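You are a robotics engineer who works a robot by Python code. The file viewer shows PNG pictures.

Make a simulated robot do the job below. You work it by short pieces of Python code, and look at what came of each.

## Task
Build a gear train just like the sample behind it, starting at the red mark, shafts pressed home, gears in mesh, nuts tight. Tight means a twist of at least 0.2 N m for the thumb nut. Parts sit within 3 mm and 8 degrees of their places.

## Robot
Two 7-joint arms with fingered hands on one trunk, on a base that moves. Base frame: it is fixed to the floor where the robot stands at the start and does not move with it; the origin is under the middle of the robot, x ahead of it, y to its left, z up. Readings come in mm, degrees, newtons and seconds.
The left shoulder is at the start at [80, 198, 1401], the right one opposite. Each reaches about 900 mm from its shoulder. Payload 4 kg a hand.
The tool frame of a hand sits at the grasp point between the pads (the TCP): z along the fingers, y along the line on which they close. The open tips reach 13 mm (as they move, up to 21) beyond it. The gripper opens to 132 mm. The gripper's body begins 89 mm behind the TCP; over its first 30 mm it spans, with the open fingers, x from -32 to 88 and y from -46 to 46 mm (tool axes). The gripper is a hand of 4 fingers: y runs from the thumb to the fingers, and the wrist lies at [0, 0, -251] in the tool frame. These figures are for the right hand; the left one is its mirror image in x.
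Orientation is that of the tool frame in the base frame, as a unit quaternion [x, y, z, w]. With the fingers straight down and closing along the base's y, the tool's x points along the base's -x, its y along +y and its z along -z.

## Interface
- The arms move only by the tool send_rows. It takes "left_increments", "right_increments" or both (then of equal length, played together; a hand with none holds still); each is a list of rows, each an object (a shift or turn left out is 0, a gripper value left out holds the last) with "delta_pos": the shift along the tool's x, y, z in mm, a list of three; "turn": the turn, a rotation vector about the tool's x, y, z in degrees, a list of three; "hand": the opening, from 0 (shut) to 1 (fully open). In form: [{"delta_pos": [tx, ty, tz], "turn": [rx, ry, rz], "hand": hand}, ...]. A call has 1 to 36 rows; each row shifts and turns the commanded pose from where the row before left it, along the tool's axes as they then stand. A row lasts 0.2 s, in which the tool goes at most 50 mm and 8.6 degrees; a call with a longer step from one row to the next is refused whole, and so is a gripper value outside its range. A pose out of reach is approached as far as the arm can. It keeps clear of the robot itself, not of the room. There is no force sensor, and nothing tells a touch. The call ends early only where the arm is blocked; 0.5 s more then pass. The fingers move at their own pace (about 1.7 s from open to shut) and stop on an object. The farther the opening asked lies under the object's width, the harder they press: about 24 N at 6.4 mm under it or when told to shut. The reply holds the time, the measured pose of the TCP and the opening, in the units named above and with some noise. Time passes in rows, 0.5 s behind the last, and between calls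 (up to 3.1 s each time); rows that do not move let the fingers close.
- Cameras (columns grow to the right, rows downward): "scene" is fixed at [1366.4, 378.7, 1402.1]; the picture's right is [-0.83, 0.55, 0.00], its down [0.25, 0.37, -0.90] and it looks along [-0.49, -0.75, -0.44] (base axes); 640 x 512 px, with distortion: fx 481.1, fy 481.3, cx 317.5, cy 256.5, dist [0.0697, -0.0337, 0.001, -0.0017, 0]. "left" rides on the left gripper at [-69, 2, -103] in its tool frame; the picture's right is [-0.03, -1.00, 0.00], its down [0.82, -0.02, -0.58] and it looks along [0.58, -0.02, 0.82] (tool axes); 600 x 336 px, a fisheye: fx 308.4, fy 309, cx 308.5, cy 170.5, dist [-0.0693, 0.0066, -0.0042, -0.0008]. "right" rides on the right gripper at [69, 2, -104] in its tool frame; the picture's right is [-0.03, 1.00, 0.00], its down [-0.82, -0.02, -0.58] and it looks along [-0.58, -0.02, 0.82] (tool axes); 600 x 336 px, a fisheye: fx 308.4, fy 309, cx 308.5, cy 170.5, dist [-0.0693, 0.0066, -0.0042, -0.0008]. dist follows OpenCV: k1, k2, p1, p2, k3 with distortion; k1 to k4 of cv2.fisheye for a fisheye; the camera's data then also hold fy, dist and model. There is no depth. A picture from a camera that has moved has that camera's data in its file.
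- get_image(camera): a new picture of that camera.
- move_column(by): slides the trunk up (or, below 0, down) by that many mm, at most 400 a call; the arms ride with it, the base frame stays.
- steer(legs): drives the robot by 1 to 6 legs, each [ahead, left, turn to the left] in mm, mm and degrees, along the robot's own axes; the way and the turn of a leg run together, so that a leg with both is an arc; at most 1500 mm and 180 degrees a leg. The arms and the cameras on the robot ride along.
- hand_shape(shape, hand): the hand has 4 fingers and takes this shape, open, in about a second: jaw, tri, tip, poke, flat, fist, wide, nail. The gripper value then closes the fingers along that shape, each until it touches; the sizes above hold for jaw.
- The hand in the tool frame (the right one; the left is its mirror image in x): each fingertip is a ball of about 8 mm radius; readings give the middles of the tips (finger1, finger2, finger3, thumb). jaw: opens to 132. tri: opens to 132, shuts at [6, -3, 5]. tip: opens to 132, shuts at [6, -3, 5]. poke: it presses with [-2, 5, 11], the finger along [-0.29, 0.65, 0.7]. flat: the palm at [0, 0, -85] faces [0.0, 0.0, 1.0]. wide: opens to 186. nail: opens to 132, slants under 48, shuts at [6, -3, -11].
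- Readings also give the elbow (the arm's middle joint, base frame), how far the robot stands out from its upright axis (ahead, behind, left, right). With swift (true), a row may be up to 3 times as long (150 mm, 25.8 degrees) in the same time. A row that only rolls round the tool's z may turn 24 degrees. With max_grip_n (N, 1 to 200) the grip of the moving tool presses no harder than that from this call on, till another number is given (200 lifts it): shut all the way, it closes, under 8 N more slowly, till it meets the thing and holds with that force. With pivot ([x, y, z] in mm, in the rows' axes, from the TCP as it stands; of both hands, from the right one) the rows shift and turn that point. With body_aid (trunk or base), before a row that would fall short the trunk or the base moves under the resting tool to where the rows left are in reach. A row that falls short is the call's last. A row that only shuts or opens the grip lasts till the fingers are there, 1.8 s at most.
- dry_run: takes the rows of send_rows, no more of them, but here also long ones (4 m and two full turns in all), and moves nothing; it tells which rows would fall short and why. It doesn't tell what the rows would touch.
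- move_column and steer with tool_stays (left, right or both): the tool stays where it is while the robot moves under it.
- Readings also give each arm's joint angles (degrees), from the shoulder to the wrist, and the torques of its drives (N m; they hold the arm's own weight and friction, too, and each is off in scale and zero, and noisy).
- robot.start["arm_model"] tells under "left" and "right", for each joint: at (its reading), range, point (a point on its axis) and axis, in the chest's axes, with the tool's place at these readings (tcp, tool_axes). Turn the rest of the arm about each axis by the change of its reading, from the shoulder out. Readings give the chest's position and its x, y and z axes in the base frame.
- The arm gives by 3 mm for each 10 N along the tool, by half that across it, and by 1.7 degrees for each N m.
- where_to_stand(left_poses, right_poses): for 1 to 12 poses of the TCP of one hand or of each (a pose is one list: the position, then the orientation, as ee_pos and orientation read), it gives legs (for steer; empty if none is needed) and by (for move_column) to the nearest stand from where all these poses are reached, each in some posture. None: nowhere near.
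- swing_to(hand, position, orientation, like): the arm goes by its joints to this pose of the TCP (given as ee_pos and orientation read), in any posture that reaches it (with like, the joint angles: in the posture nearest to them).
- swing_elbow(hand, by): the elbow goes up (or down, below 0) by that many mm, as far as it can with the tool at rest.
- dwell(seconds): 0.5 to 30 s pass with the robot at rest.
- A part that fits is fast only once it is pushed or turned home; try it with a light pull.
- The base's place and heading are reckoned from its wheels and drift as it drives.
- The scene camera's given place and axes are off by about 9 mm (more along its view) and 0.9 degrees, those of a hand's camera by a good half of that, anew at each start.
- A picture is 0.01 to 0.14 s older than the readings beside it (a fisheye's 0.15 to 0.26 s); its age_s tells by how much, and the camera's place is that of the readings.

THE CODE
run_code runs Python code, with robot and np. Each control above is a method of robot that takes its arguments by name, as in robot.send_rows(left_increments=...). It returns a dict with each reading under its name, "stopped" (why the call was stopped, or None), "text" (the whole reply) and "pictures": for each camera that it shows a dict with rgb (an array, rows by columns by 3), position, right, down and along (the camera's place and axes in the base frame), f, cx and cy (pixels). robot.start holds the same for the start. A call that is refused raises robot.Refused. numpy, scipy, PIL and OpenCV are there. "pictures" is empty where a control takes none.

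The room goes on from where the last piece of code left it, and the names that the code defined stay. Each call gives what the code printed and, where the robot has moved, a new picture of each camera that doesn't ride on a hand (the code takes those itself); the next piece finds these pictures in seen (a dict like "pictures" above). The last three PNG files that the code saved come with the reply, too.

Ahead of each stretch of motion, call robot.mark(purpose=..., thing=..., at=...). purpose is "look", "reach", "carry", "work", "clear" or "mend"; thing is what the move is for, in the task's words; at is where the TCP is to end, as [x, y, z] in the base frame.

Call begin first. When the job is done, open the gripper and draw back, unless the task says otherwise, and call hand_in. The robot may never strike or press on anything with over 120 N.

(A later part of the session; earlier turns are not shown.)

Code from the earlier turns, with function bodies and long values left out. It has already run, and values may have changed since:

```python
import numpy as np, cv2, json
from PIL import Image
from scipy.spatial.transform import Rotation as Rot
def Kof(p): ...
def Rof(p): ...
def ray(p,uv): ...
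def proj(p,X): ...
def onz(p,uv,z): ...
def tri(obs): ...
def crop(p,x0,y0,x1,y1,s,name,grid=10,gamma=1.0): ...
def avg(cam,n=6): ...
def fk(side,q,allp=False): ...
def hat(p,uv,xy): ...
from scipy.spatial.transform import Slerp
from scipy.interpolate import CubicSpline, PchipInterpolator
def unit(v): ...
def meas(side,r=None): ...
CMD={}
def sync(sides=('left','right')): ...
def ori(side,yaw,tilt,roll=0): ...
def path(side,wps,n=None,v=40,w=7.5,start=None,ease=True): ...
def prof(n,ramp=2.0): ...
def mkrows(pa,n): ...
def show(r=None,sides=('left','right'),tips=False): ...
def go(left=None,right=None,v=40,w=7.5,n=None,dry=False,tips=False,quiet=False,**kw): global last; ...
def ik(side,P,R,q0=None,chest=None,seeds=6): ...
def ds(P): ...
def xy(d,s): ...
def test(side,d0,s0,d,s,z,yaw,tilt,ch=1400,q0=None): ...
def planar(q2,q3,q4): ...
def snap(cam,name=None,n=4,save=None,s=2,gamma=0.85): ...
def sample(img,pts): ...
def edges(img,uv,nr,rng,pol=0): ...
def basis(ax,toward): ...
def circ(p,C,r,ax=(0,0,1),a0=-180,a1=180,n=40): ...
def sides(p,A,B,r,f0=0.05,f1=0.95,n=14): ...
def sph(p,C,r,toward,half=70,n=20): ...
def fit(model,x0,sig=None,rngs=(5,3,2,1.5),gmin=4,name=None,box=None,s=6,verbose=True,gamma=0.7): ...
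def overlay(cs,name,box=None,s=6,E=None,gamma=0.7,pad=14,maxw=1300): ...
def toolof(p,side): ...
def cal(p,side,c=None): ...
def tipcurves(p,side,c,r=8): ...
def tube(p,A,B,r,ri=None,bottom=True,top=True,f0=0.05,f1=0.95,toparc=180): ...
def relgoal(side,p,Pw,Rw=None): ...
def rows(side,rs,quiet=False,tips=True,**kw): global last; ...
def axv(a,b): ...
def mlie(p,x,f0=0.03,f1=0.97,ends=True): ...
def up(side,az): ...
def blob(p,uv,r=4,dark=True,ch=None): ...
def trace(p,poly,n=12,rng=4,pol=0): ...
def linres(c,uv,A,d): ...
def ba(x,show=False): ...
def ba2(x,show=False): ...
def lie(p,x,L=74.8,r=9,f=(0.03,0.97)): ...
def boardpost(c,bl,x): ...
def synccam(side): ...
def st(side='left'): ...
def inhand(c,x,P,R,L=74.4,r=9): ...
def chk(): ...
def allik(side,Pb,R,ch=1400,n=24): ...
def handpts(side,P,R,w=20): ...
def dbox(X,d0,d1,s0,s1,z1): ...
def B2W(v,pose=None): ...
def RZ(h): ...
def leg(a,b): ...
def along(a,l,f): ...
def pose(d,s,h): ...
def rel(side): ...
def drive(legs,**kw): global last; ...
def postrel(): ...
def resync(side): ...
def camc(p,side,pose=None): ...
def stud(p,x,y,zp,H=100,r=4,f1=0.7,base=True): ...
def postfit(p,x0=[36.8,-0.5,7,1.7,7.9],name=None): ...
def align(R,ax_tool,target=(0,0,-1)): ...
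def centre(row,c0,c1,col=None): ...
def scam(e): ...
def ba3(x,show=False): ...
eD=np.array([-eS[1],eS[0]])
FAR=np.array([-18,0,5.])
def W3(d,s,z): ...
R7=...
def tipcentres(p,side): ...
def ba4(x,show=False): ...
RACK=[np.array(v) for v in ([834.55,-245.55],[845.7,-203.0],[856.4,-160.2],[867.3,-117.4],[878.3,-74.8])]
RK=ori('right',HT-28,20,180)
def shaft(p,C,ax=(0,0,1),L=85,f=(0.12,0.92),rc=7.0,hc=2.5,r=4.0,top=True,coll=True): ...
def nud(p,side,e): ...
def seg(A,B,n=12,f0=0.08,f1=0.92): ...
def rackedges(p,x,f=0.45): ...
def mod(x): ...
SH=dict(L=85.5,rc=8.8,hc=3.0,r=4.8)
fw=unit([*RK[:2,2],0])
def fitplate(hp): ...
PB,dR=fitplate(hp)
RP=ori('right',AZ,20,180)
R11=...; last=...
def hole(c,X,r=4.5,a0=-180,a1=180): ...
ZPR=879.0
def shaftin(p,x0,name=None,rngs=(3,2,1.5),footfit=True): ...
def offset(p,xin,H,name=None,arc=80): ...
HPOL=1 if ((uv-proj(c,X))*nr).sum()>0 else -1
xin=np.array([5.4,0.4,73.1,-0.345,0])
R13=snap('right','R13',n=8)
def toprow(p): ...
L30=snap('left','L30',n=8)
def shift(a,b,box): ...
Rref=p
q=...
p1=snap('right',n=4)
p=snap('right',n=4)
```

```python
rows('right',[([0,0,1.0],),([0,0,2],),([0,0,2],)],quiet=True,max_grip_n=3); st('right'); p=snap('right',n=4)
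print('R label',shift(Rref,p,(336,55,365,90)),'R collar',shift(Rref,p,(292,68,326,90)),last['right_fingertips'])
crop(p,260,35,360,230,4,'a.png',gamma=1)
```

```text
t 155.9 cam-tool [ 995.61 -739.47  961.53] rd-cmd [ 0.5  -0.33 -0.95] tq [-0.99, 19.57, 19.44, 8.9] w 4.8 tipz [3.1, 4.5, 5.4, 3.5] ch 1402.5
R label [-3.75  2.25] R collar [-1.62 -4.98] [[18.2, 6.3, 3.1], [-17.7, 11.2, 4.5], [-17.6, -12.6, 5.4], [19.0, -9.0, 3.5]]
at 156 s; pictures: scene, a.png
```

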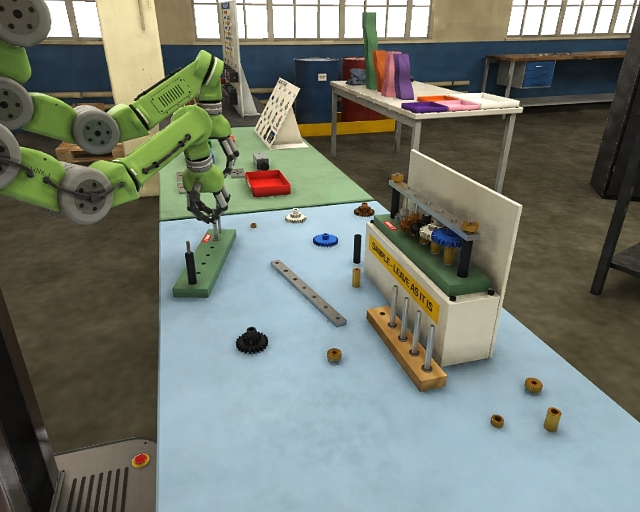

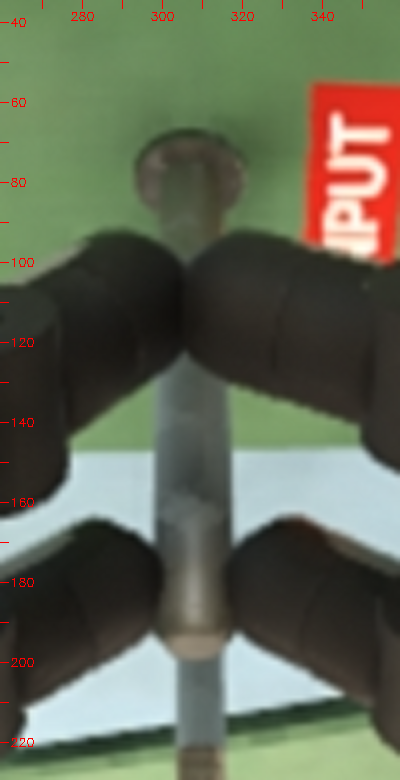

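```python
ZC=883.2
def to_rack(i):
    g=np.r_[RACK[i],955]+fw*1.1+RK[:,1]*0.3-RK@FAR
    P=CMD['right'][0]; w1=P+[0,0,38]
    robot.mark(purpose="reach",thing="shaft %d in the rack"%(i+1),at=g.tolist())
    rows('right',[([0,0,1],0.17)],quiet=True,max_grip_n=5)
    wps=[(w1,None,0.17),(g+[0,0,45]-fw*25,RK,0.17),(g+[0,0,15],RK,0.17),(g,RK,0.17)]
    r=go(right=wps,dry=True)
    if 'every row' not in r['text']: return None
    go(right=wps); globals()['last']=robot.dwell(seconds=0.5)
    return at_rack(i)
def at_rack(i,name='a.png'):
    p=snap('right',n=6); c=camc(p,'right'); P,R=p['cmd']
    mm=np.ones((336,600)); mm[90:130,:285]=0; mm[90:130,333:]=0; c['mask']=mm
    x=fit(lambda x: shaft(c,[x[0],x[1],x[4]],[x[2],x[3],1],**SH),[*(RACK[i]+(fw*1.1)[:2]),0,0,ZC],[4,4,.012,.02,0.7],rngs=(7,4,2,1.5),name=name,gamma=1)
    C=np.array([x[0],x[1],x[4]]); ax=unit([x[2],x[3],1]); Q=P+R@np.array([-18,0.15,5]); S=C+ax*((Q-C)@ax); d=S-Q
    print('pinch off: forward %.2f lateral %.2f'%(d@fw,d@R[:,1]),'below top %.1f'%(SH['L']-(Q-C)@ax)); return d*[1,1,0]
d=to_rack(1)
```

```text
rows 19 every row is in reach
right fingertips at the last pose, as now bent (base frame): [[856.0, -241.0, 944.0], [831.0, -218.0, 956.0], [858.0, -190.0, 956.0], [882.0, -213.0, 944.0]]
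t 162.2 stopped None
right [ 856.4 -215.3  953.6] err [-1.68  0.1   0.06] [0.14 0.07 0.04] w 22.3 q [3.7, 25.1, 25.9, 48.7, 142.0, 97.4, 84.4] tq [-1.06, 22.71, 17.83, 7.69, -0.18, -0.53, 0.22]
fit [ 845.13 -202.95    0.01   -0.    882.96] sd [0.29 0.27 0.   0.01 0.39] rms 0.27
pinch off: forward -1.32 lateral -0.28 below top 13.5
at 163 s; pictures: scene, a.png
```

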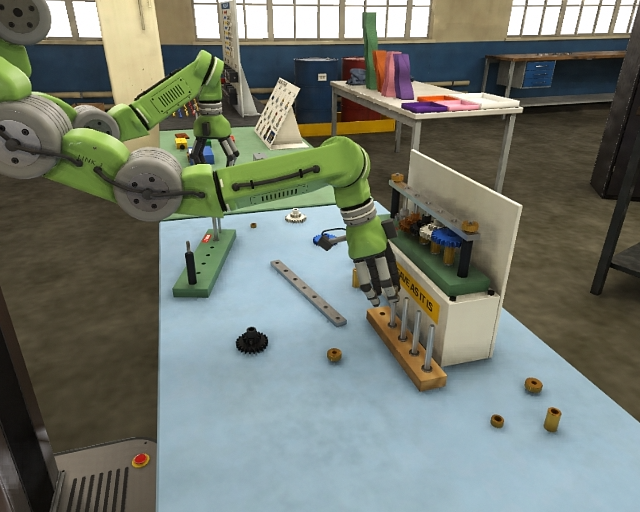

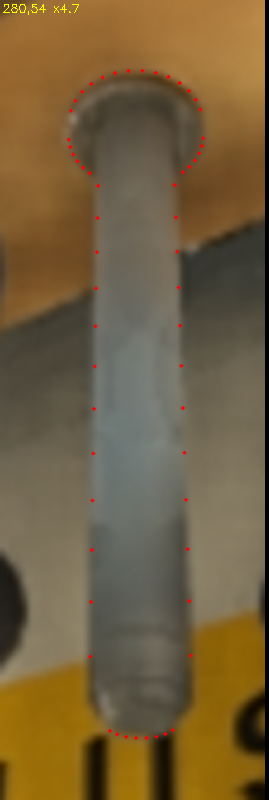

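```python
HOLE={1:np.array([982.9,-756.9,ZPR])}
def carry_shaft(k,d,Hguess):
    global last
    rows('right',[(d*0.8,0.13),(None,0.03),(),()],quiet=True,max_grip_n=5); print(last['right_width'],last['right_fingertips'])
    if not (5<last['right_width']<9.5): print('odd grip'); return None
    robot.mark(purpose="carry",thing="shaft %d"%k,at=(Hguess+[0,0,90]).tolist())
    P=CMD['right'][0]; foot=np.array([11.7,0.35,91.3]); g=Hguess+[0,0,16]-RP@foot
    Rm=Slerp([0,1],Rot.from_matrix([RK,RP]))(0.55).as_matrix()
    rows('right',[([0,0,4],),([0,0,8],),([0,0,12],)],quiet=True)
    w0=P+[0,0,45]-np.r_[eD,0]*20; w=(P+g)/2+[0,0,45]+np.r_[eD,0]*40; w2=g+[0,0,22]+np.r_[eD,0]*25
    wps=[(w0,RK),(w,Rm),(w2,RP),(g,RP)]
    r=go(right=wps,dry=True)
    if 'every row' not in r['text']: return None
    go(right=wps); last=robot.dwell(seconds=0.5)
    p=snap('right',n=8); crop(p,200,0,420,240,3.5,'b.png',gamma=1)
    return offset(p,xin,Hguess,'a.png',arc=170)
res=carry_shaft(2,d,HOLE[1]-dR*49.5)
```

```text
4.4 [[18.2, 9.7, 5.0], [-18.0, 12.1, 5.8], [-17.9, -11.0, 6.1], [17.9, -9.9, 5.0]]
odd grip
at 165 s; pictures: scene
```

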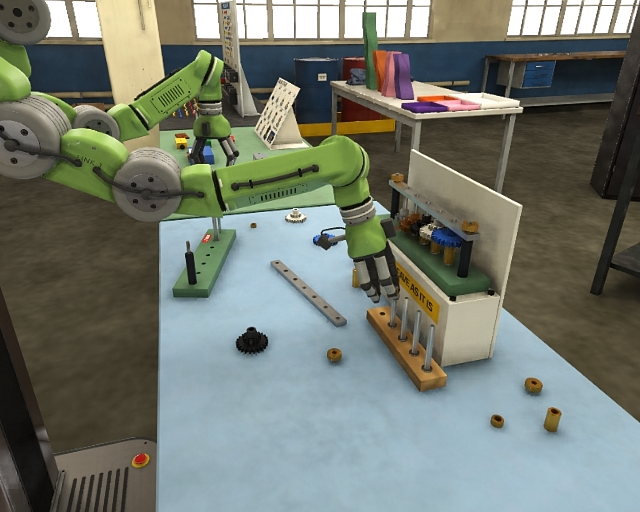

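```python
rows('right',[(None,0.0),()],quiet=True,max_grip_n=5); print(last['right_width'],last['right_fingertips'],last['t'])
p=snap('right',n=4); crop(p,220,40,400,230,4,'a.png',gamma=1)
```

```text
1.3 [[18.7, 6.3, 5.4], [-18.3, 11.4, 4.9], [-18.4, -9.8, 5.6], [17.4, -7.2, 4.6]] 165.9
at 166 s; pictures: scene, a.png
```

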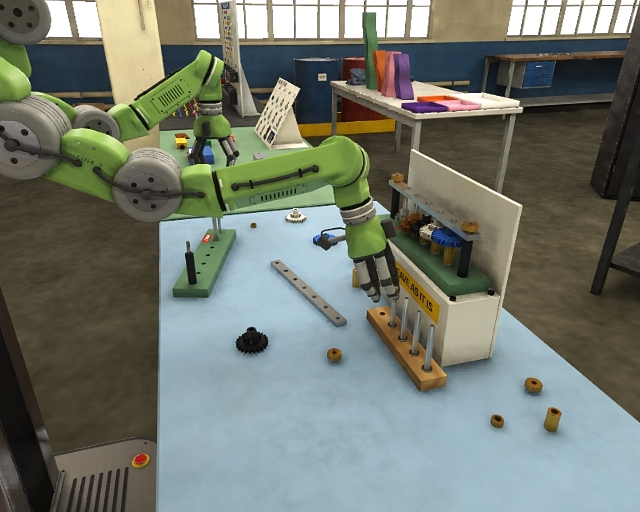

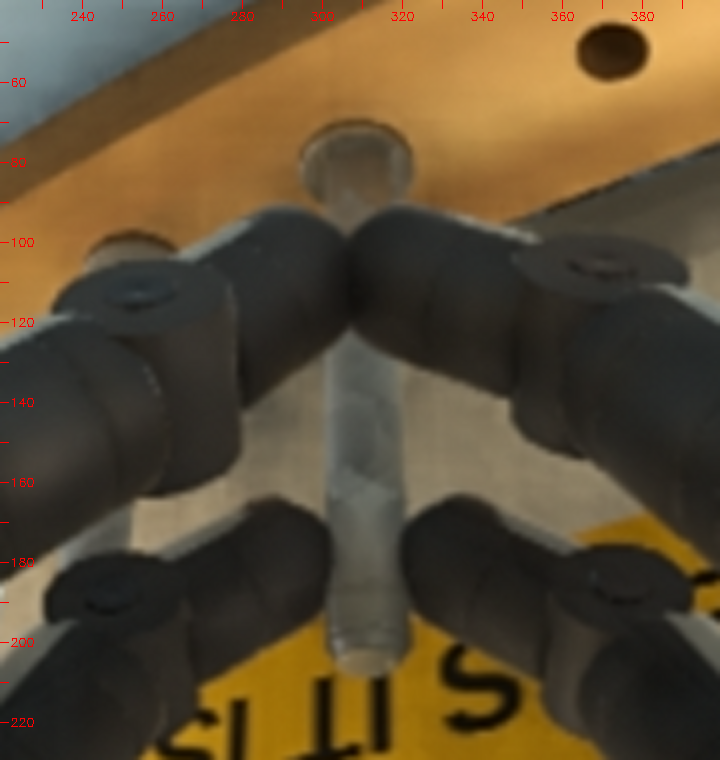

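```python
def carry_shaft(k,d,Hguess):
    global last
    if d is not None: rows('right',[(d,0.13),(None,0.0),()],quiet=True,max_grip_n=5)
    t=np.array(last['right_fingertips']); sp=t[1,1]-t[2,1]; print('far tips apart',sp,last['right_width'],t.tolist())
    if not (19<sp<23.5): print('odd grip'); return None
    robot.mark(purpose="carry",thing="shaft %d"%k,at=(Hguess+[0,0,90]).tolist())
    P=CMD['right'][0]; foot=np.array([11.7,0.35,91.3]); g=Hguess+[0,0,16]-RP@foot
    Rm=Slerp([0,1],Rot.from_matrix([RK,RP]))(0.55).as_matrix()
    rows('right',[([0,0,4],),([0,0,8],),([0,0,12],)],quiet=True)
    w0=P+[0,0,45]-np.r_[eD,0]*20; w=(P+g)/2+[0,0,45]+np.r_[eD,0]*40; w2=g+[0,0,22]+np.r_[eD,0]*25
    wps=[(w0,RK),(w,Rm),(w2,RP),(g,RP)]
    r=go(right=wps,dry=True)
    if 'every row' not in r['text']: return None
    go(right=wps); last=robot.dwell(seconds=0.5)
    p=snap('right',n=8); crop(p,200,0,420,240,3.5,'b.png',gamma=1); globals()['HOV']=p
    return offset(p,xin,Hguess,'a.png',arc=170)
res=carry_shaft(2,None,HOLE[1]-dR*49.5)
```

```text
far tips apart 21.200000000000003 1.3 [[18.7, 6.3, 5.4], [-18.3, 11.4, 4.9], [-18.4, -9.8, 5.6], [17.4, -7.2, 4.6]]
rows 17 every row is in reach
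right fingertips at the last pose, as now bent (base frame): [[1035.0, -691.0, 974.0], [1021.0, -721.0, 987.0], [1003.0, -710.0, 986.0], [1025.0, -683.0, 974.0]]
t 170.8 stopped None
right [1021.5 -700.9  985.6] err [-0.07 -2.03  0.8 ] [0.09 0.27 0.12] w 1.2 q [-42.3, -12.9, 50.9, 75.9, 149.8, 118.2, 22.6] tq [-0.44, 13.63, 14.93, 7.9, 0.12, -0.31, 0.26]
in-hand [ 6.32  1.52 73.09 -0.39 -0.01] lean deg [ 1.35 -0.48] hole [1009.24 -715.53] hole-foot along 2.10 lat -2.60 h 15.66
at 171 s; pictures: scene, b.png, a.png
```

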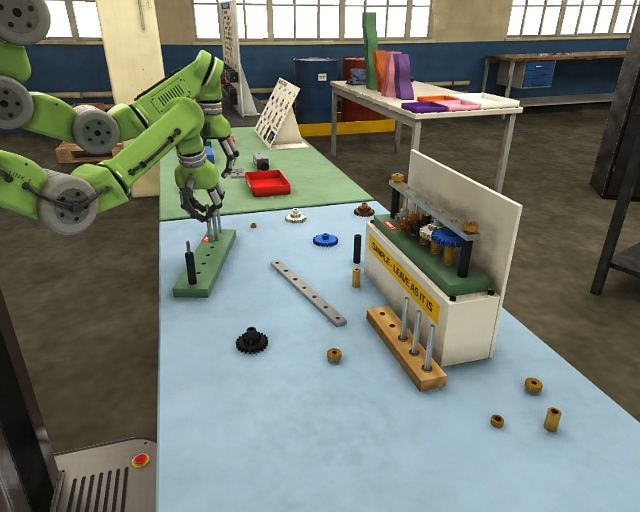

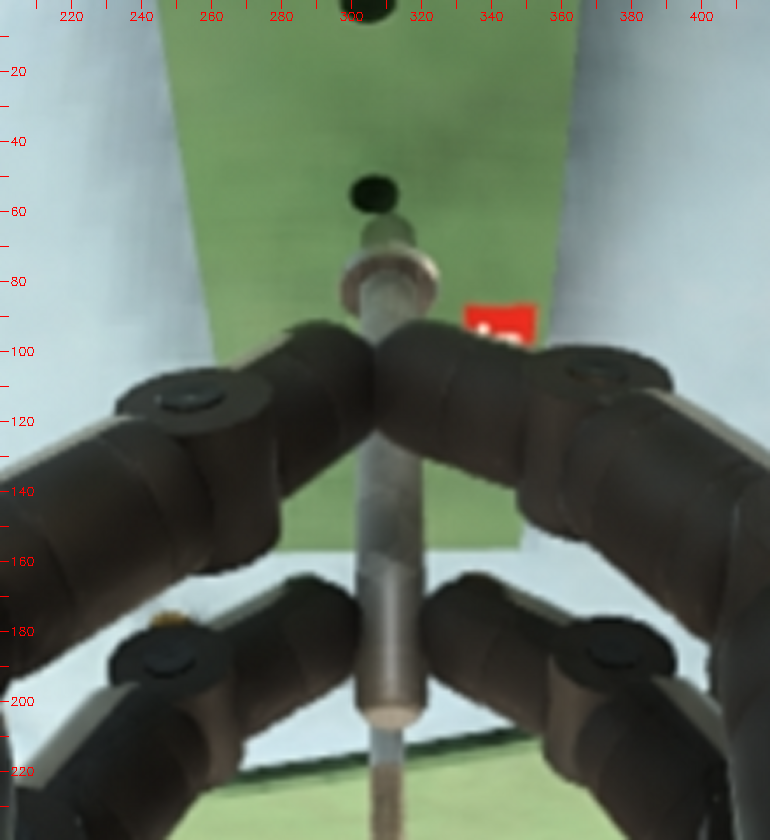

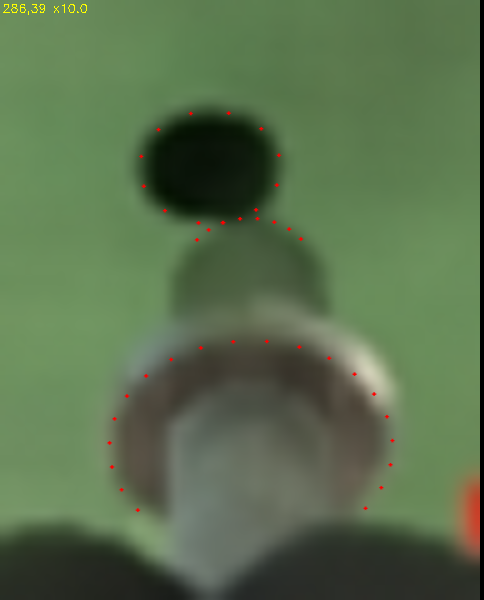

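```python
LAT=np.array([-dR[1],dR[0],0])
def shaftin(p,x0,name=None,rngs=(3,2,1.5),footfit=False,sig=(3,3,0.5,.05,.05)):
    c=camc(p,'right'); mm=np.ones((336,600)); mm[91:128]=0; mm[160:200]=0; c['mask']=mm; P,R=p['cmd']
    def mod(x):
        C=P+R@x[:3]; ax=R@unit([x[3],x[4],-1])
        return shaft(c,C,ax,**SH,f=(0.3,0.95),coll=False)+[(c,circ(c,C,8.8,ax,a,b,7)) for a,b in ((45,125),(-125,-45))]+[(c,circ(c,C-3*ax,8.8,ax,a,b,5)) for a,b in ((40,70),(-70,-40))]
    return fit(mod,x0[:5],sig,rngs=rngs,name=name,gamma=1,gmin=2.5,verbose=False)
def lower(d,h,gain=0.9):
    n=max(1,int(np.ceil((-d[2]-h)/5)))
    rows('right',[(np.r_[d[:2]*gain,(d[2]+h)/n],)]+[([0,0,(d[2]+h)/n],)]*(n-1)+[(),()],quiet=True)
    p=snap('right',n=8); return p
xi,Hh,d=offset(HOV,res[0],res[1],arc=170)
p=lower(d,4.5); xi,Hh,d=offset(p,xi,Hh,'a.png',arc=75)
```

```text
in-hand [ 4.39  1.49 73.14 -0.35 -0.01] lean deg [-0.58 -0.46] hole [1009.23 -715.53] hole-foot along -0.38 lat -2.58 h 16.26
in-hand [ 4.06  1.33 73.15 -0.35 -0.01] lean deg [-0.56 -0.32] hole [1010.  -715.9] hole-foot along -0.47 lat 0.81 h 4.61
at 173 s; pictures: scene, a.png
```

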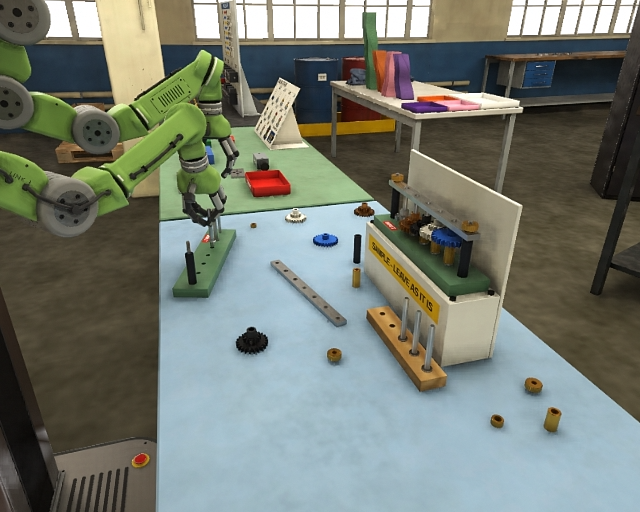

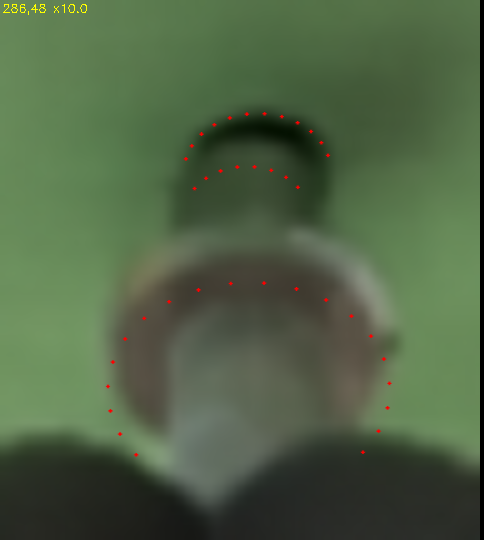

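```python
def gap(p,name=None):
    g=p['rgb'][48:76,300:320].astype(float).mean(2); col=300+int(np.argmin(g[:18].min(0)[4:-4]))+4
    pr=p['rgb'][48:76,307:313].astype(float).mean((1,2)); t=np.arange(0,27,0.1); s=CubicSpline(np.arange(28),pr)(t,1); i=np.argmin(s); j=i+np.argmax(s[i:i+90])
    print('hole edge row %.1f foot edge row %.1f gap mm %.2f'%(48+t[i],48+t[j],(t[j]-t[i])*0.72))
    if name: crop(p,285,48,335,95,12,name,grid=5,gamma=0.8)
gap(R13); gap(p)
rows('right',[(dR*1.2+LAT*0.5+[0,0,-1.3],),(),()],quiet=True); p=snap('right',n=8); gap(p,'a.png')
```

```text
hole edge row 60.6 foot edge row 62.8 gap mm 1.58
hole edge row 59.4 foot edge row 61.7 gap mm 1.66
hole edge row 58.8 foot edge row 61.4 gap mm 1.87
at 174 s; pictures: scene, a.png
```

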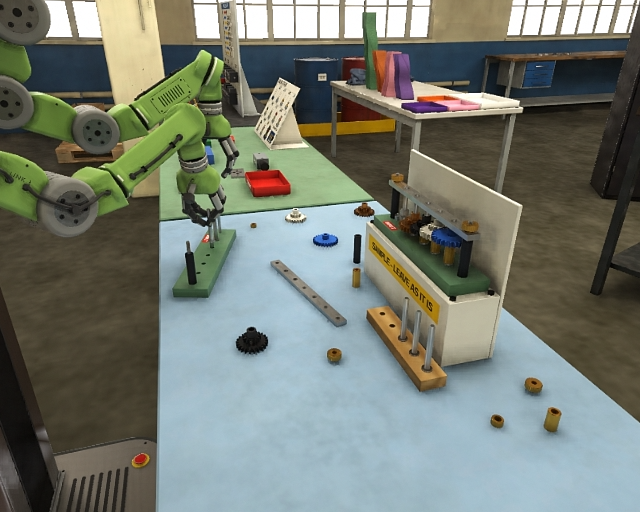

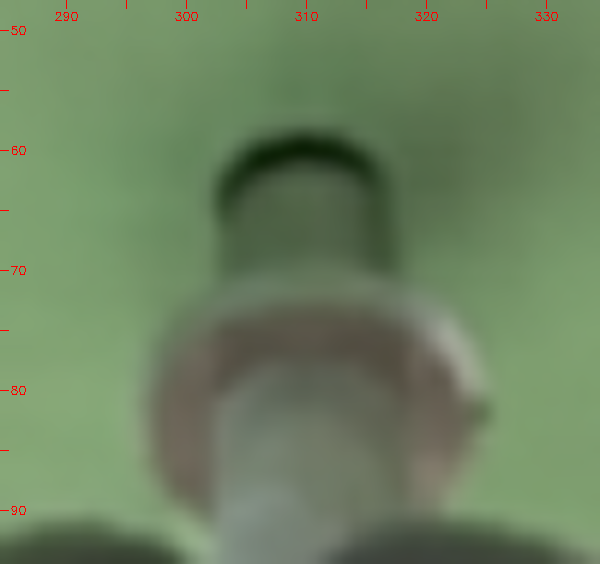

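```python
def insert(p,d=(0,0,0)):
    rows('right',[(np.array(d)+[0,0,-2],),([0,0,-2],),([0,0,-2],),([0,0,-2.5],)],quiet=True); st('right')
    q=snap('right',n=4); s1=shift(p,q,(301,198,320,213)); s2=shift(p,q,(296,74,325,88)); print('top',s1,'collar',s2)
    crop(q,260,35,360,230,4,'a.png',gamma=1)
    ok=s1 is not None and abs(s1[1])<1.8
    return ok,q
ok,q=insert(p,LAT*-0.2); print(ok,CMD['right'][0])
```

```text
t 174.9 cam-tool [1021.03 -699.97  962.99] rd-cmd [ 1.18 -1.64 -0.43] tq [-0.63, 13.55, 16.75, 7.97] w 1.2 tipz [5.4, 4.9, 5.6, 4.6] ch 1405.3
top [0.86 0.19] collar [0.56 0.06]
True [1019.42 -698.46  963.23]
at 175 s; pictures: scene, a.png
```

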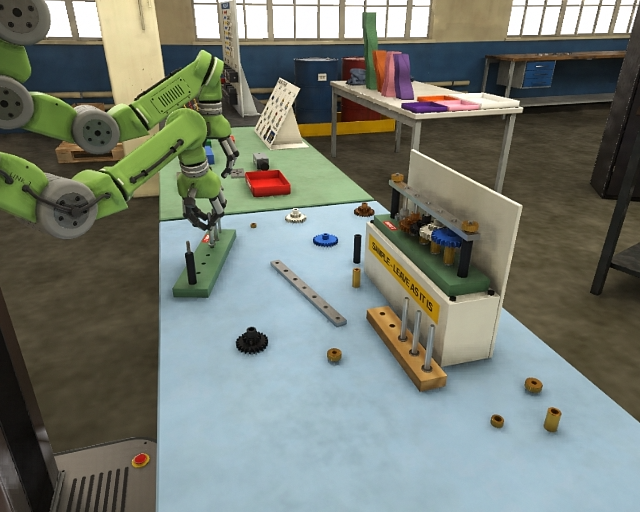

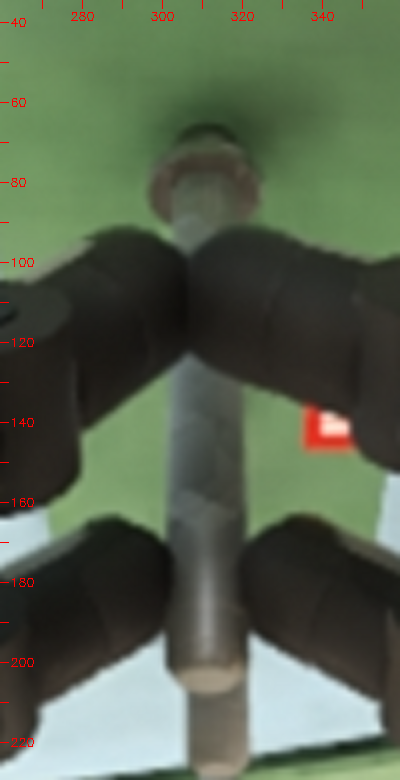

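```python
def press(k):
    robot.mark(purpose="work",thing="press shaft %d home and try it with a light pull"%k,at=(CMD['right'][0]+[0,0,-11]).tolist())
    t0=np.array(last['right_joint torques'])
    rows('right',[([0,0,-3],),([0,0,-3],),([0,0,-3],),([0,0,-2],)],quiet=True,max_grip_n=16); st('right'); a=snap('right',n=4)
    rows('right',[([0,0,-2],)]*4+[([0,0,-1],),()],quiet=True); st('right'); b=snap('right',n=4)
    print('  press dtq',np.array(last['right_joint torques'])[1:4]-t0[1:4],'top',shift(a,b,(301,198,320,213)),'collar',shift(a,b,(296,74,325,88)),last['right_fingertips'])
    rows('right',[([0,0,5],),([0,0,5],)],quiet=True)
    rows('right',[([0,0,2],),([0,0,2.5],),([0,0,2.5],)],quiet=True,max_grip_n=3); st('right'); c=snap('right',n=4)
    print('  pull dtq',np.array(last['right_joint torques'])[1:4]-t0[1:4],'collar',shift(b,c,(296,74,325,88)))
    Image.fromarray(np.hstack([cv2.resize(x['rgb'][35:240,260:360],None,fx=3.5,fy=3.5,interpolation=cv2.INTER_CUBIC) for x in (a,b,c)])).save('a.png'); return a,b,c
PR2=press(2)
```

```text
t 176.1 cam-tool [1019.72 -701.32  954.15] rd-cmd [ 0.58 -1.94  1.47] tq [0.15, 12.15, 13.57, 5.76] w 1.2 tipz [3.7, 4.9, 5.8, 4.8] ch 1403.6
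t 177.5 cam-tool [1020.44 -701.45  952.2 ] rd-cmd [ 0.38 -2.54  9.67] tq [0.36, 5.65, 6.66, 1.0] w 1.2 tipz [3.7, 4.9, 5.8, 4.8] ch 1405.8
  press dtq [ -7.9  -10.09  -6.97] top [-0.11  3.21] collar [0.36 0.96] [[18.1, 5.1, 3.7], [-18.3, 11.4, 4.9], [-18.4, -9.3, 5.8], [17.5, -5.8, 4.8]]
t 179.1 cam-tool [1020.13 -699.6   959.18] rd-cmd [ 0.98 -0.84 -1.43] tq [-0.55, 17.4, 19.71, 9.55] w 1.9 tipz [3.7, 6.1, 6.0, 4.7] ch 1405.8
  pull dtq [3.85 2.96 1.58] collar [ 0.53 -0.88]
at 179 s; pictures: scene, a.png
```

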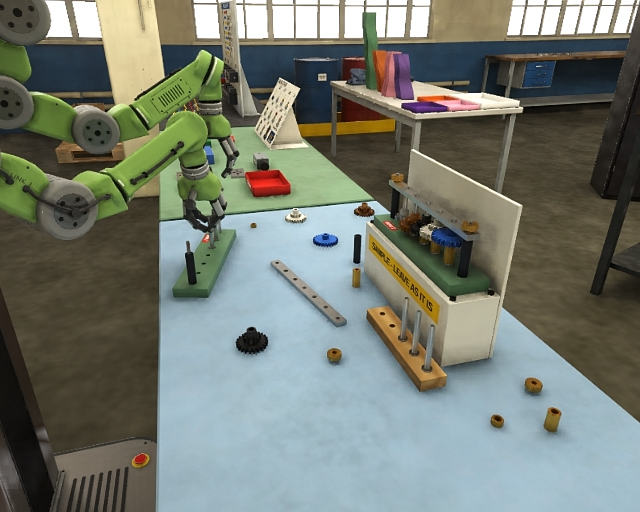

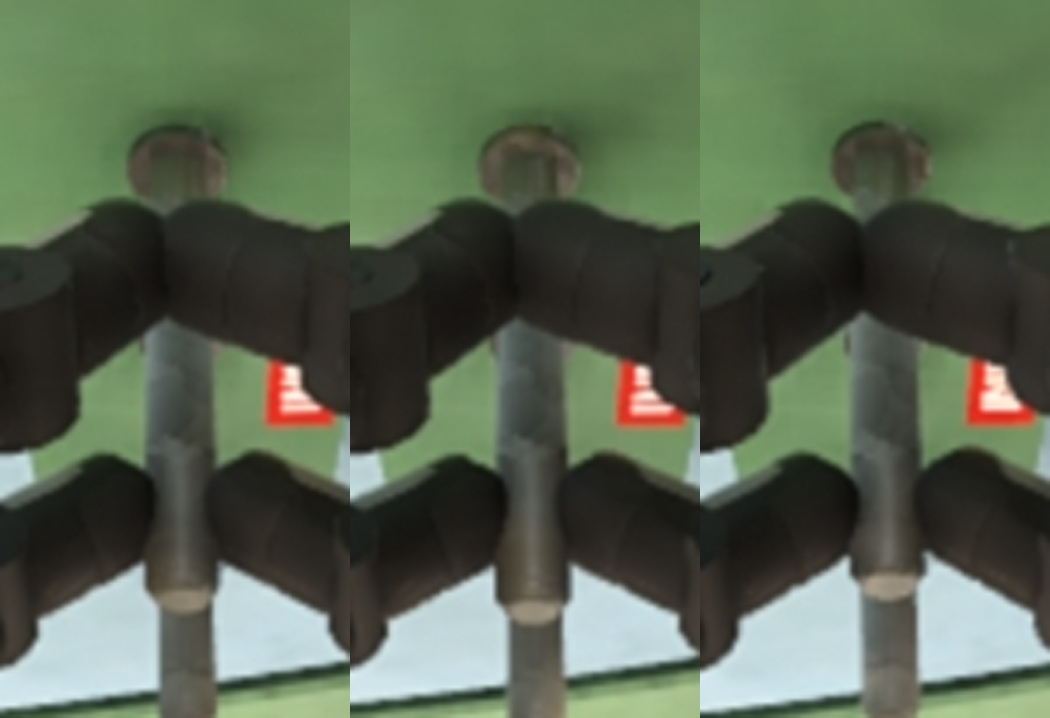

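```python
HOLE[2]=np.array([1009.6,-715.7,ZPR]); RACK[2]=RACK[2]-fw[:2]*0.9;RACK[3]=RACK[3]-fw[:2]*0.9;RACK[4]=RACK[4]-fw[:2]*0.9
d=to_rack(2)
```

```text
rows 19 every row is in reach
right fingertips at the last pose, as now bent (base frame): [[867.0, -198.0, 944.0], [843.0, -175.0, 956.0], [869.0, -148.0, 956.0], [894.0, -171.0, 944.0]]
t 184.9 stopped None
right [ 869.3 -175.5  955.7] err [-0.13 -2.27  2.16] [0.16 0.06 0.15] w 23.6 q [8.4, 26.9, 23.3, 49.9, 144.0, 96.9, 79.9] tq [-0.92, 23.04, 17.89, 7.83, -0.15, -0.58, 0.28]
fit [ 856.19 -160.06    0.01   -0.02  882.56] sd [0.31 0.3  0.01 0.01 0.41] rms 0.30
pinch off: forward -1.48 lateral -0.28 below top 13.1
at 185 s; pictures: scene, a.png
```

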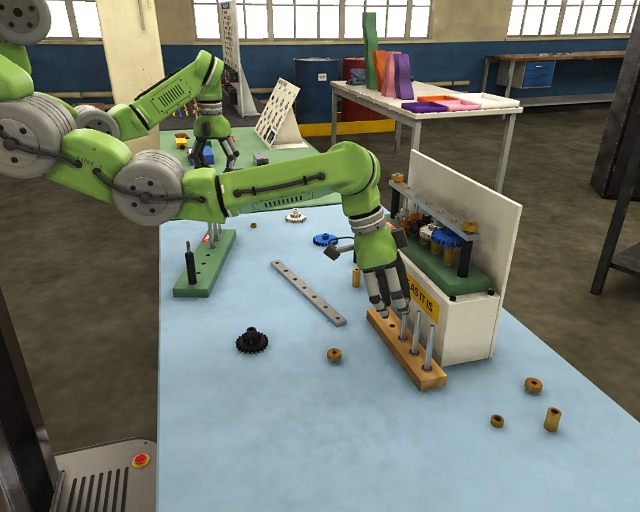

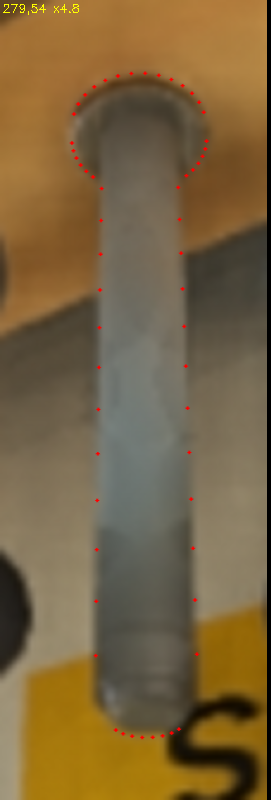

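```python
def footpx(p,r0=57,r1=70):
    """centre column of the pin and row of its lower edge, on plain plate"""
    im=p['rgb'].astype(float); G=im[...,1]-0.5*(im[...,0]+im[...,2])*0.3
    pr=im[r0:r1+1,306:314].mean(1); t=np.arange(0,r1-r0,0.1); s=np.linalg.norm(CubicSpline(np.arange(len(pr)),pr)(t,1),axis=1); return r0+t[np.argmax(s[5:-25])+5]
def shaftin(p,x0,name=None,rngs=(3,2,1.5),footfit=True,sig=(3,3,0.5,.05,.05)):
    c=camc(p,'right'); mm=np.ones((336,600)); mm[91:128]=0; mm[160:200]=0; c['mask']=mm; P,R=p['cmd']
    def mod(x):
        C=P+R@x[:3]; ax=R@unit([x[3],x[4],-1]); Fo=C-ax*19.3
        out=shaft(c,C,ax,**SH,f=(0.3,0.95),coll=False)+[(c,circ(c,C,8.8,ax,a,b,7)) for a,b in ((70,120),(-120,-70))]
        return out+[(c,circ(c,Fo,4.2,ax,-55,55,14),FPOL)]+[(c,k) for k in sides(c,Fo,C,4.8,0.1,0.3,4)]
    return fit(mod,x0[:5],sig,rngs=rngs,name=name,gamma=1,gmin=2.5,verbose=False)
FPOL=1
def carry_shaft(k,d,Hguess):
    global last,HOV
    if d is not None: rows('right',[(d,0.13),(None,0.0),()],quiet=True,max_grip_n=5)
    t=np.array(last['right_fingertips']); sp=t[1,1]-t[2,1]; print('far tips apart',sp,last['right_width'],t.tolist())
    if not (19<sp<23.5): print('odd grip'); return None
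    robot.mark(purpose="carry",thing="shaft %d"%k,at=(Hguess+[0,0,90]).tolist())
    P=CMD['right'][0]; foot=np.array([12.2,0.9,91.3]); g=Hguess+[0,0,19]-RP@foot
    Rm=Slerp([0,1],Rot.from_matrix([RK,RP]))(0.55).as_matrix()
    rows('right',[([0,0,4],),([0,0,8],),([0,0,12],)],quiet=True)
    w0=P+[0,0,45]-np.r_[eD,0]*20; w=(P+g)/2+[0,0,45]+np.r_[eD,0]*60; w2=g+[0,0,18]+LAT*(-30 if LAT@np.r_[eD,0]<0 else 30)
    wps=[(w0,RK),(w,Rm),(w2,RP),(g,RP)]
    r=go(right=wps,dry=True)
    if 'every row' not in r['text']: return None
    go(right=wps); last=robot.dwell(seconds=0.5)
    HOV=snap('right',n=8); crop(HOV,200,0,420,240,3.5,'b.png',gamma=1)
    return offset(HOV,np.array([6,0.8,73.1,-0.365,0]),Hguess,'a.png',arc=170)
res=carry_shaft(3,d*1.05,HOLE[2]-dR*45.0)
```

```text
far tips apart 20.8 2.6 [[18.4, 6.6, 4.9], [-17.8, 10.9, 5.1], [-17.4, -9.9, 4.8], [18.3, -6.6, 3.6]]
rows 18 every row is in reach
right fingertips at the last pose, as now bent (base frame): [[1059.0, -653.0, 978.0], [1044.0, -684.0, 990.0], [1027.0, -673.0, 990.0], [1049.0, -646.0, 979.0]]
t 192.6 stopped None
right [1045.8 -663.8  990.1] err [ 0.76 -2.31  2.13] [-0.04 -0.16  0.35] w 2.4 q [-38.5, -18.6, 49.5, 86.1, 147.8, 124.3, 16.1] tq [-0.49, 11.87, 16.05, 7.7, 0.15, -0.31, 0.23]
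in-hand [ 5.    1.   73.12 -0.34 -0.  ] lean deg [-1.08 -0.16] hole [1034.32 -677.06] hole-foot along -1.77 lat -1.25 h 19.25
at 193 s; pictures: scene, b.png, a.png
```

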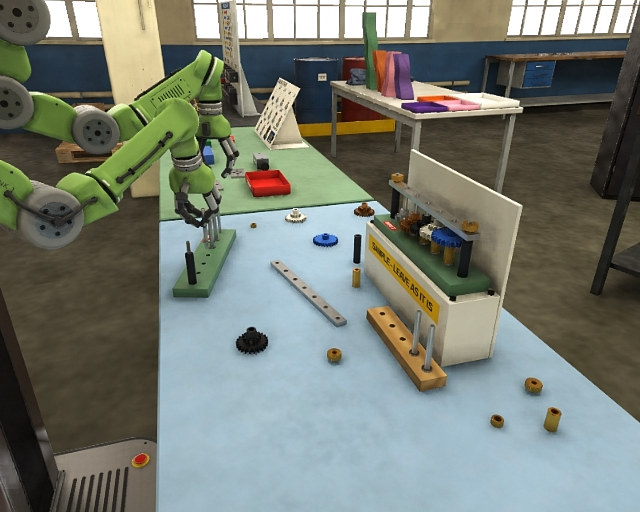

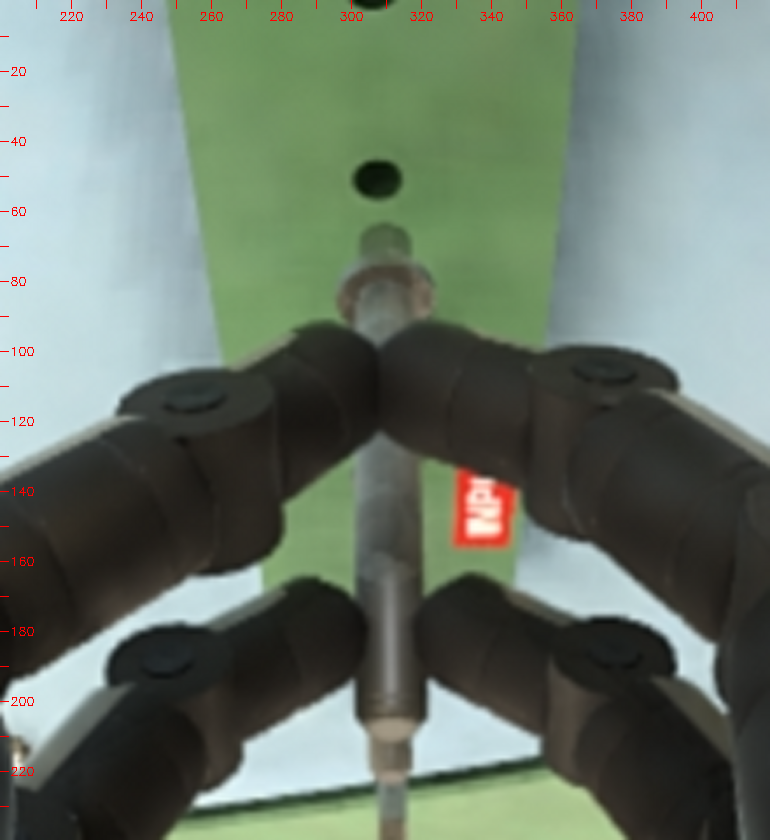

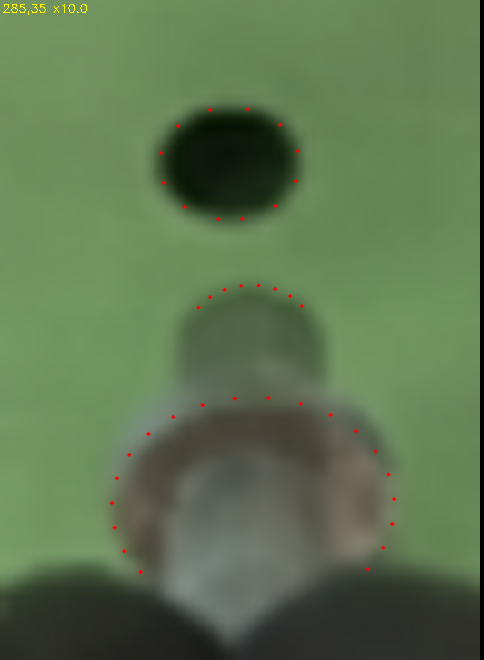

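```python
def holeoff(p,x,H,name='a.png'):
    c=camc(p,'right'); P,R=p['cmd']; ax=R@unit([x[3],x[4],-1]); C=P+R@x[:3]; Fo=C-ax*19.3
    hx=fit(lambda y: [(c,circ(c,np.array([y[0],y[1],ZPR]),5.0,a0=-75,a1=75,n=20),HPOL)],H[:2],[4,4],verbose=False,rngs=(4,3,2,1.5))
    d=np.r_[hx,ZPR]-Fo; print('hole',hx,'hole-foot along %.2f lat %.2f h %.2f'%(d@dR,d@LAT,-d[2]),'in-hand shift',shift(HOV,p,(296,76,325,88)))
    overlay([(c,circ(c,np.r_[hx,ZPR],5.0,a0=-75,a1=75,n=12)),(c,circ(c,Fo,4.2,ax,-55,55,8)),(c,circ(c,C,8.8,ax,-125,125,20))],name,s=10,gamma=1,pad=10); return d
xi,Hh,d=res
p=lower(d,3.0,gain=0.8); d=holeoff(p,xi,Hh); gap(p); st('right')
```

```text
hole [1033.76 -677.86] hole-foot along 0.63 lat -0.26 h 3.00 in-hand shift [ 0.18 -0.5 ]
hole edge row 60.8 foot edge row 62.9 gap mm 1.51
t 194.4 cam-tool [1046.99 -661.29  973.16] rd-cmd [ 1.   -2.04  1.78] tq [-0.72, 11.45, 15.9, 7.74] w 2.4 tipz [4.9, 5.1, 4.8, 3.6] ch 1404.6
at 194 s; pictures: scene, a.png
```

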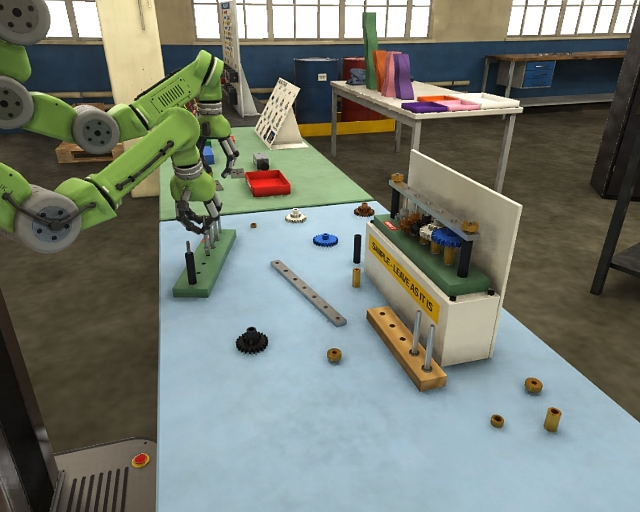

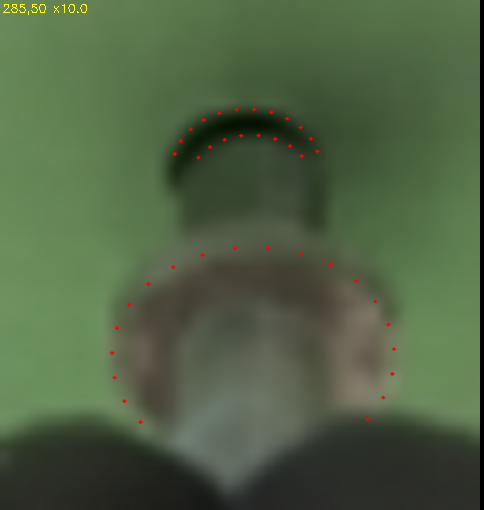

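```python
ok,q=insert(p,dR*0.8+LAT*-0.35); print(ok)
if ok: PR3=press(3)
```

```text
t 195.6 cam-tool [1044.56 -660.96  964.25] rd-cmd [ 1.63 -1.17  1.18] tq [-0.7, 11.25, 15.27, 7.8] w 2.4 tipz [4.9, 5.1, 4.8, 3.6] ch 1404.6
top [-0.07 -0.04] collar [2.5  0.11]
True
t 196.9 cam-tool [1045.95 -660.55  954.19] rd-cmd [1.23 0.53 2.28] tq [-0.28, 10.77, 14.4, 6.73] w 2.2 tipz [4.5, 5.5, 5.0, 3.7] ch 1405.2
t 198.1 cam-tool [1045.85 -660.6   951.34] rd-cmd [1.73 0.43 8.28] tq [-0.96, 5.01, 7.6, 2.1] w 2.5 tipz [4.5, 4.3, 4.0, 3.7] ch 1404.5
  press dtq [-6.24 -7.67 -5.7 ] top [1.29 2.99] collar [-0.11  1.09] [[18.1, 5.1, 4.5], [-18.7, 10.4, 4.3], [-17.8, -8.3, 4.0], [18.0, -5.0, 3.7]]
t 199.9 cam-tool [1046.57 -661.37  957.94] rd-cmd [ 2.63 -0.77 -1.92] tq [-0.89, 16.13, 19.34, 9.51] w 1.2 tipz [3.8, 6.4, 5.1, 4.7] ch 1404.8
  pull dtq [4.88 4.07 1.71] collar [-1.2  -2.42]
at 200 s; pictures: scene, a.png
```

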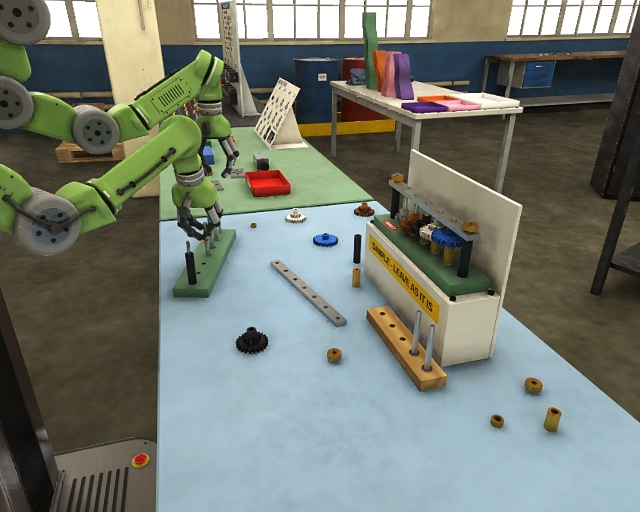

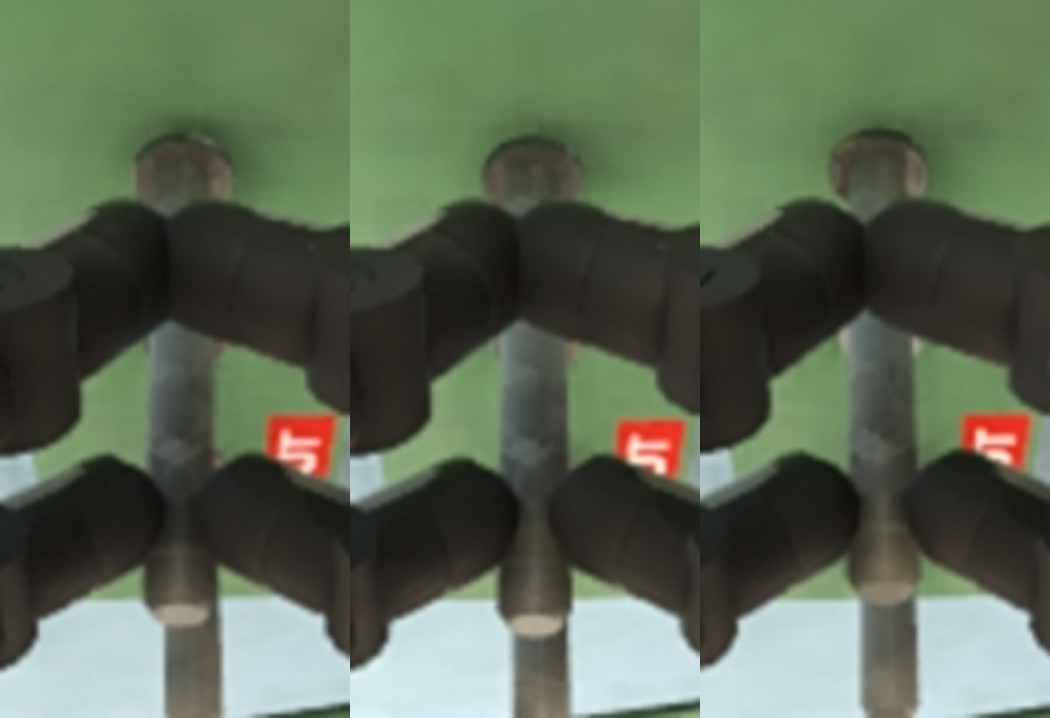

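```python
HOLE[3]=np.array([1034.0,-677.5,ZPR])
d=to_rack(3)
```

```text
rows 20 every row is in reach
right fingertips at the last pose, as now bent (base frame): [[878.0, -156.0, 944.0], [854.0, -132.0, 957.0], [880.0, -105.0, 957.0], [904.0, -128.0, 943.0]]
t 206.0 stopped None
right [ 880.1 -134.1  954.7] err [-0.23 -3.67  1.16] [0.18 0.17 0.05] w 21.2 q [12.8, 30.7, 18.6, 50.2, 145.9, 95.4, 76.3] tq [-0.98, 23.77, 17.92, 7.9, -0.11, -0.58, 0.26]
fit [ 866.63 -116.23    0.01   -0.02  882.51] sd [0.3  0.3  0.   0.01 0.4 ] rms 0.28
pinch off: forward -0.44 lateral -0.75 below top 13.0
at 207 s; pictures: scene, a.png
```

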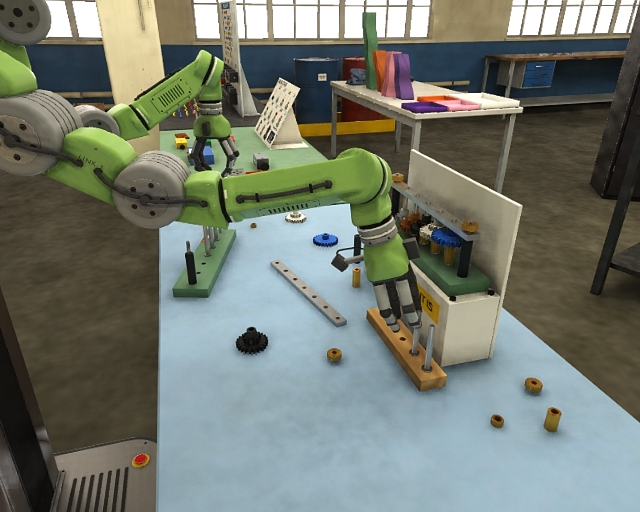

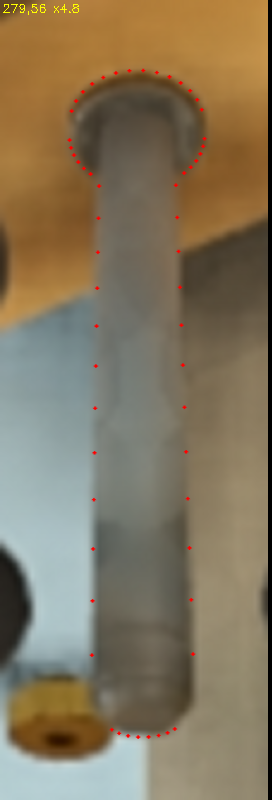

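```python
def toolray(p,side,uv,xpl):
    c=cal(p,side); P,R=toolof(p,side); o=R.T@(c['position']-P); dd=R.T@ray(c,uv); return o+dd*(xpl-o[0])/dd[0]
for xp_ in (27,29): print('shut',toolray(HOV,'right',(372,105.5),xp_),toolray(R11,'right',(443,148),xp_+1),'far',toolray(HOV,'right',(375.5,187),xp_-36),'open28',toolray(R7,'right',(409,107),xp_),toolray(R7,'right',(470,151),xp_+1))
res=carry_shaft(4,d*0.9,HOLE[3]-dR*46.3)
```

```text
shut [ 27.    22.96 -10.93] [ 28.    38.03 -41.57] far [ -9.    27.46 -11.48] open28 [ 27.    36.71 -11.51] [ 28.    46.53 -43.1 ]
shut [ 29.    21.95 -15.59] [ 30.    36.26 -44.86] far [ -7.    26.8  -13.99] open28 [ 29.    35.05 -16.15] [ 30.    44.35 -46.32]
far tips apart 21.6 1.3 [[17.8, 4.9, 5.1], [-18.2, 10.3, 4.6], [-17.9, -11.3, 5.7], [18.5, -6.7, 4.1]]
rows 18 every row is in reach
right fingertips at the last pose, as now bent (base frame): [[1083.0, -614.0, 977.0], [1069.0, -645.0, 989.0], [1050.0, -633.0, 988.0], [1073.0, -607.0, 977.0]]
t 214.1 stopped None
right [1069.4 -623.8  987.4] err [-0.77 -1.59 -0.57] [ 0.27 -0.16 -0.09] w 1.4 q [-33.6, -24.5, 47.7, 94.5, 147.1, 127.2, 10.4] tq [-0.92, 9.61, 15.24, 7.57, 0.1, -0.2, 0.27]
in-hand [ 5.61  1.26 73.13 -0.33 -0.02] lean deg [-1.83 -0.86] hole [1059.76 -640.98] hole-foot along 1.02 lat 0.31 h 19.04
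at 215 s; pictures: scene, b.png, a.png
```

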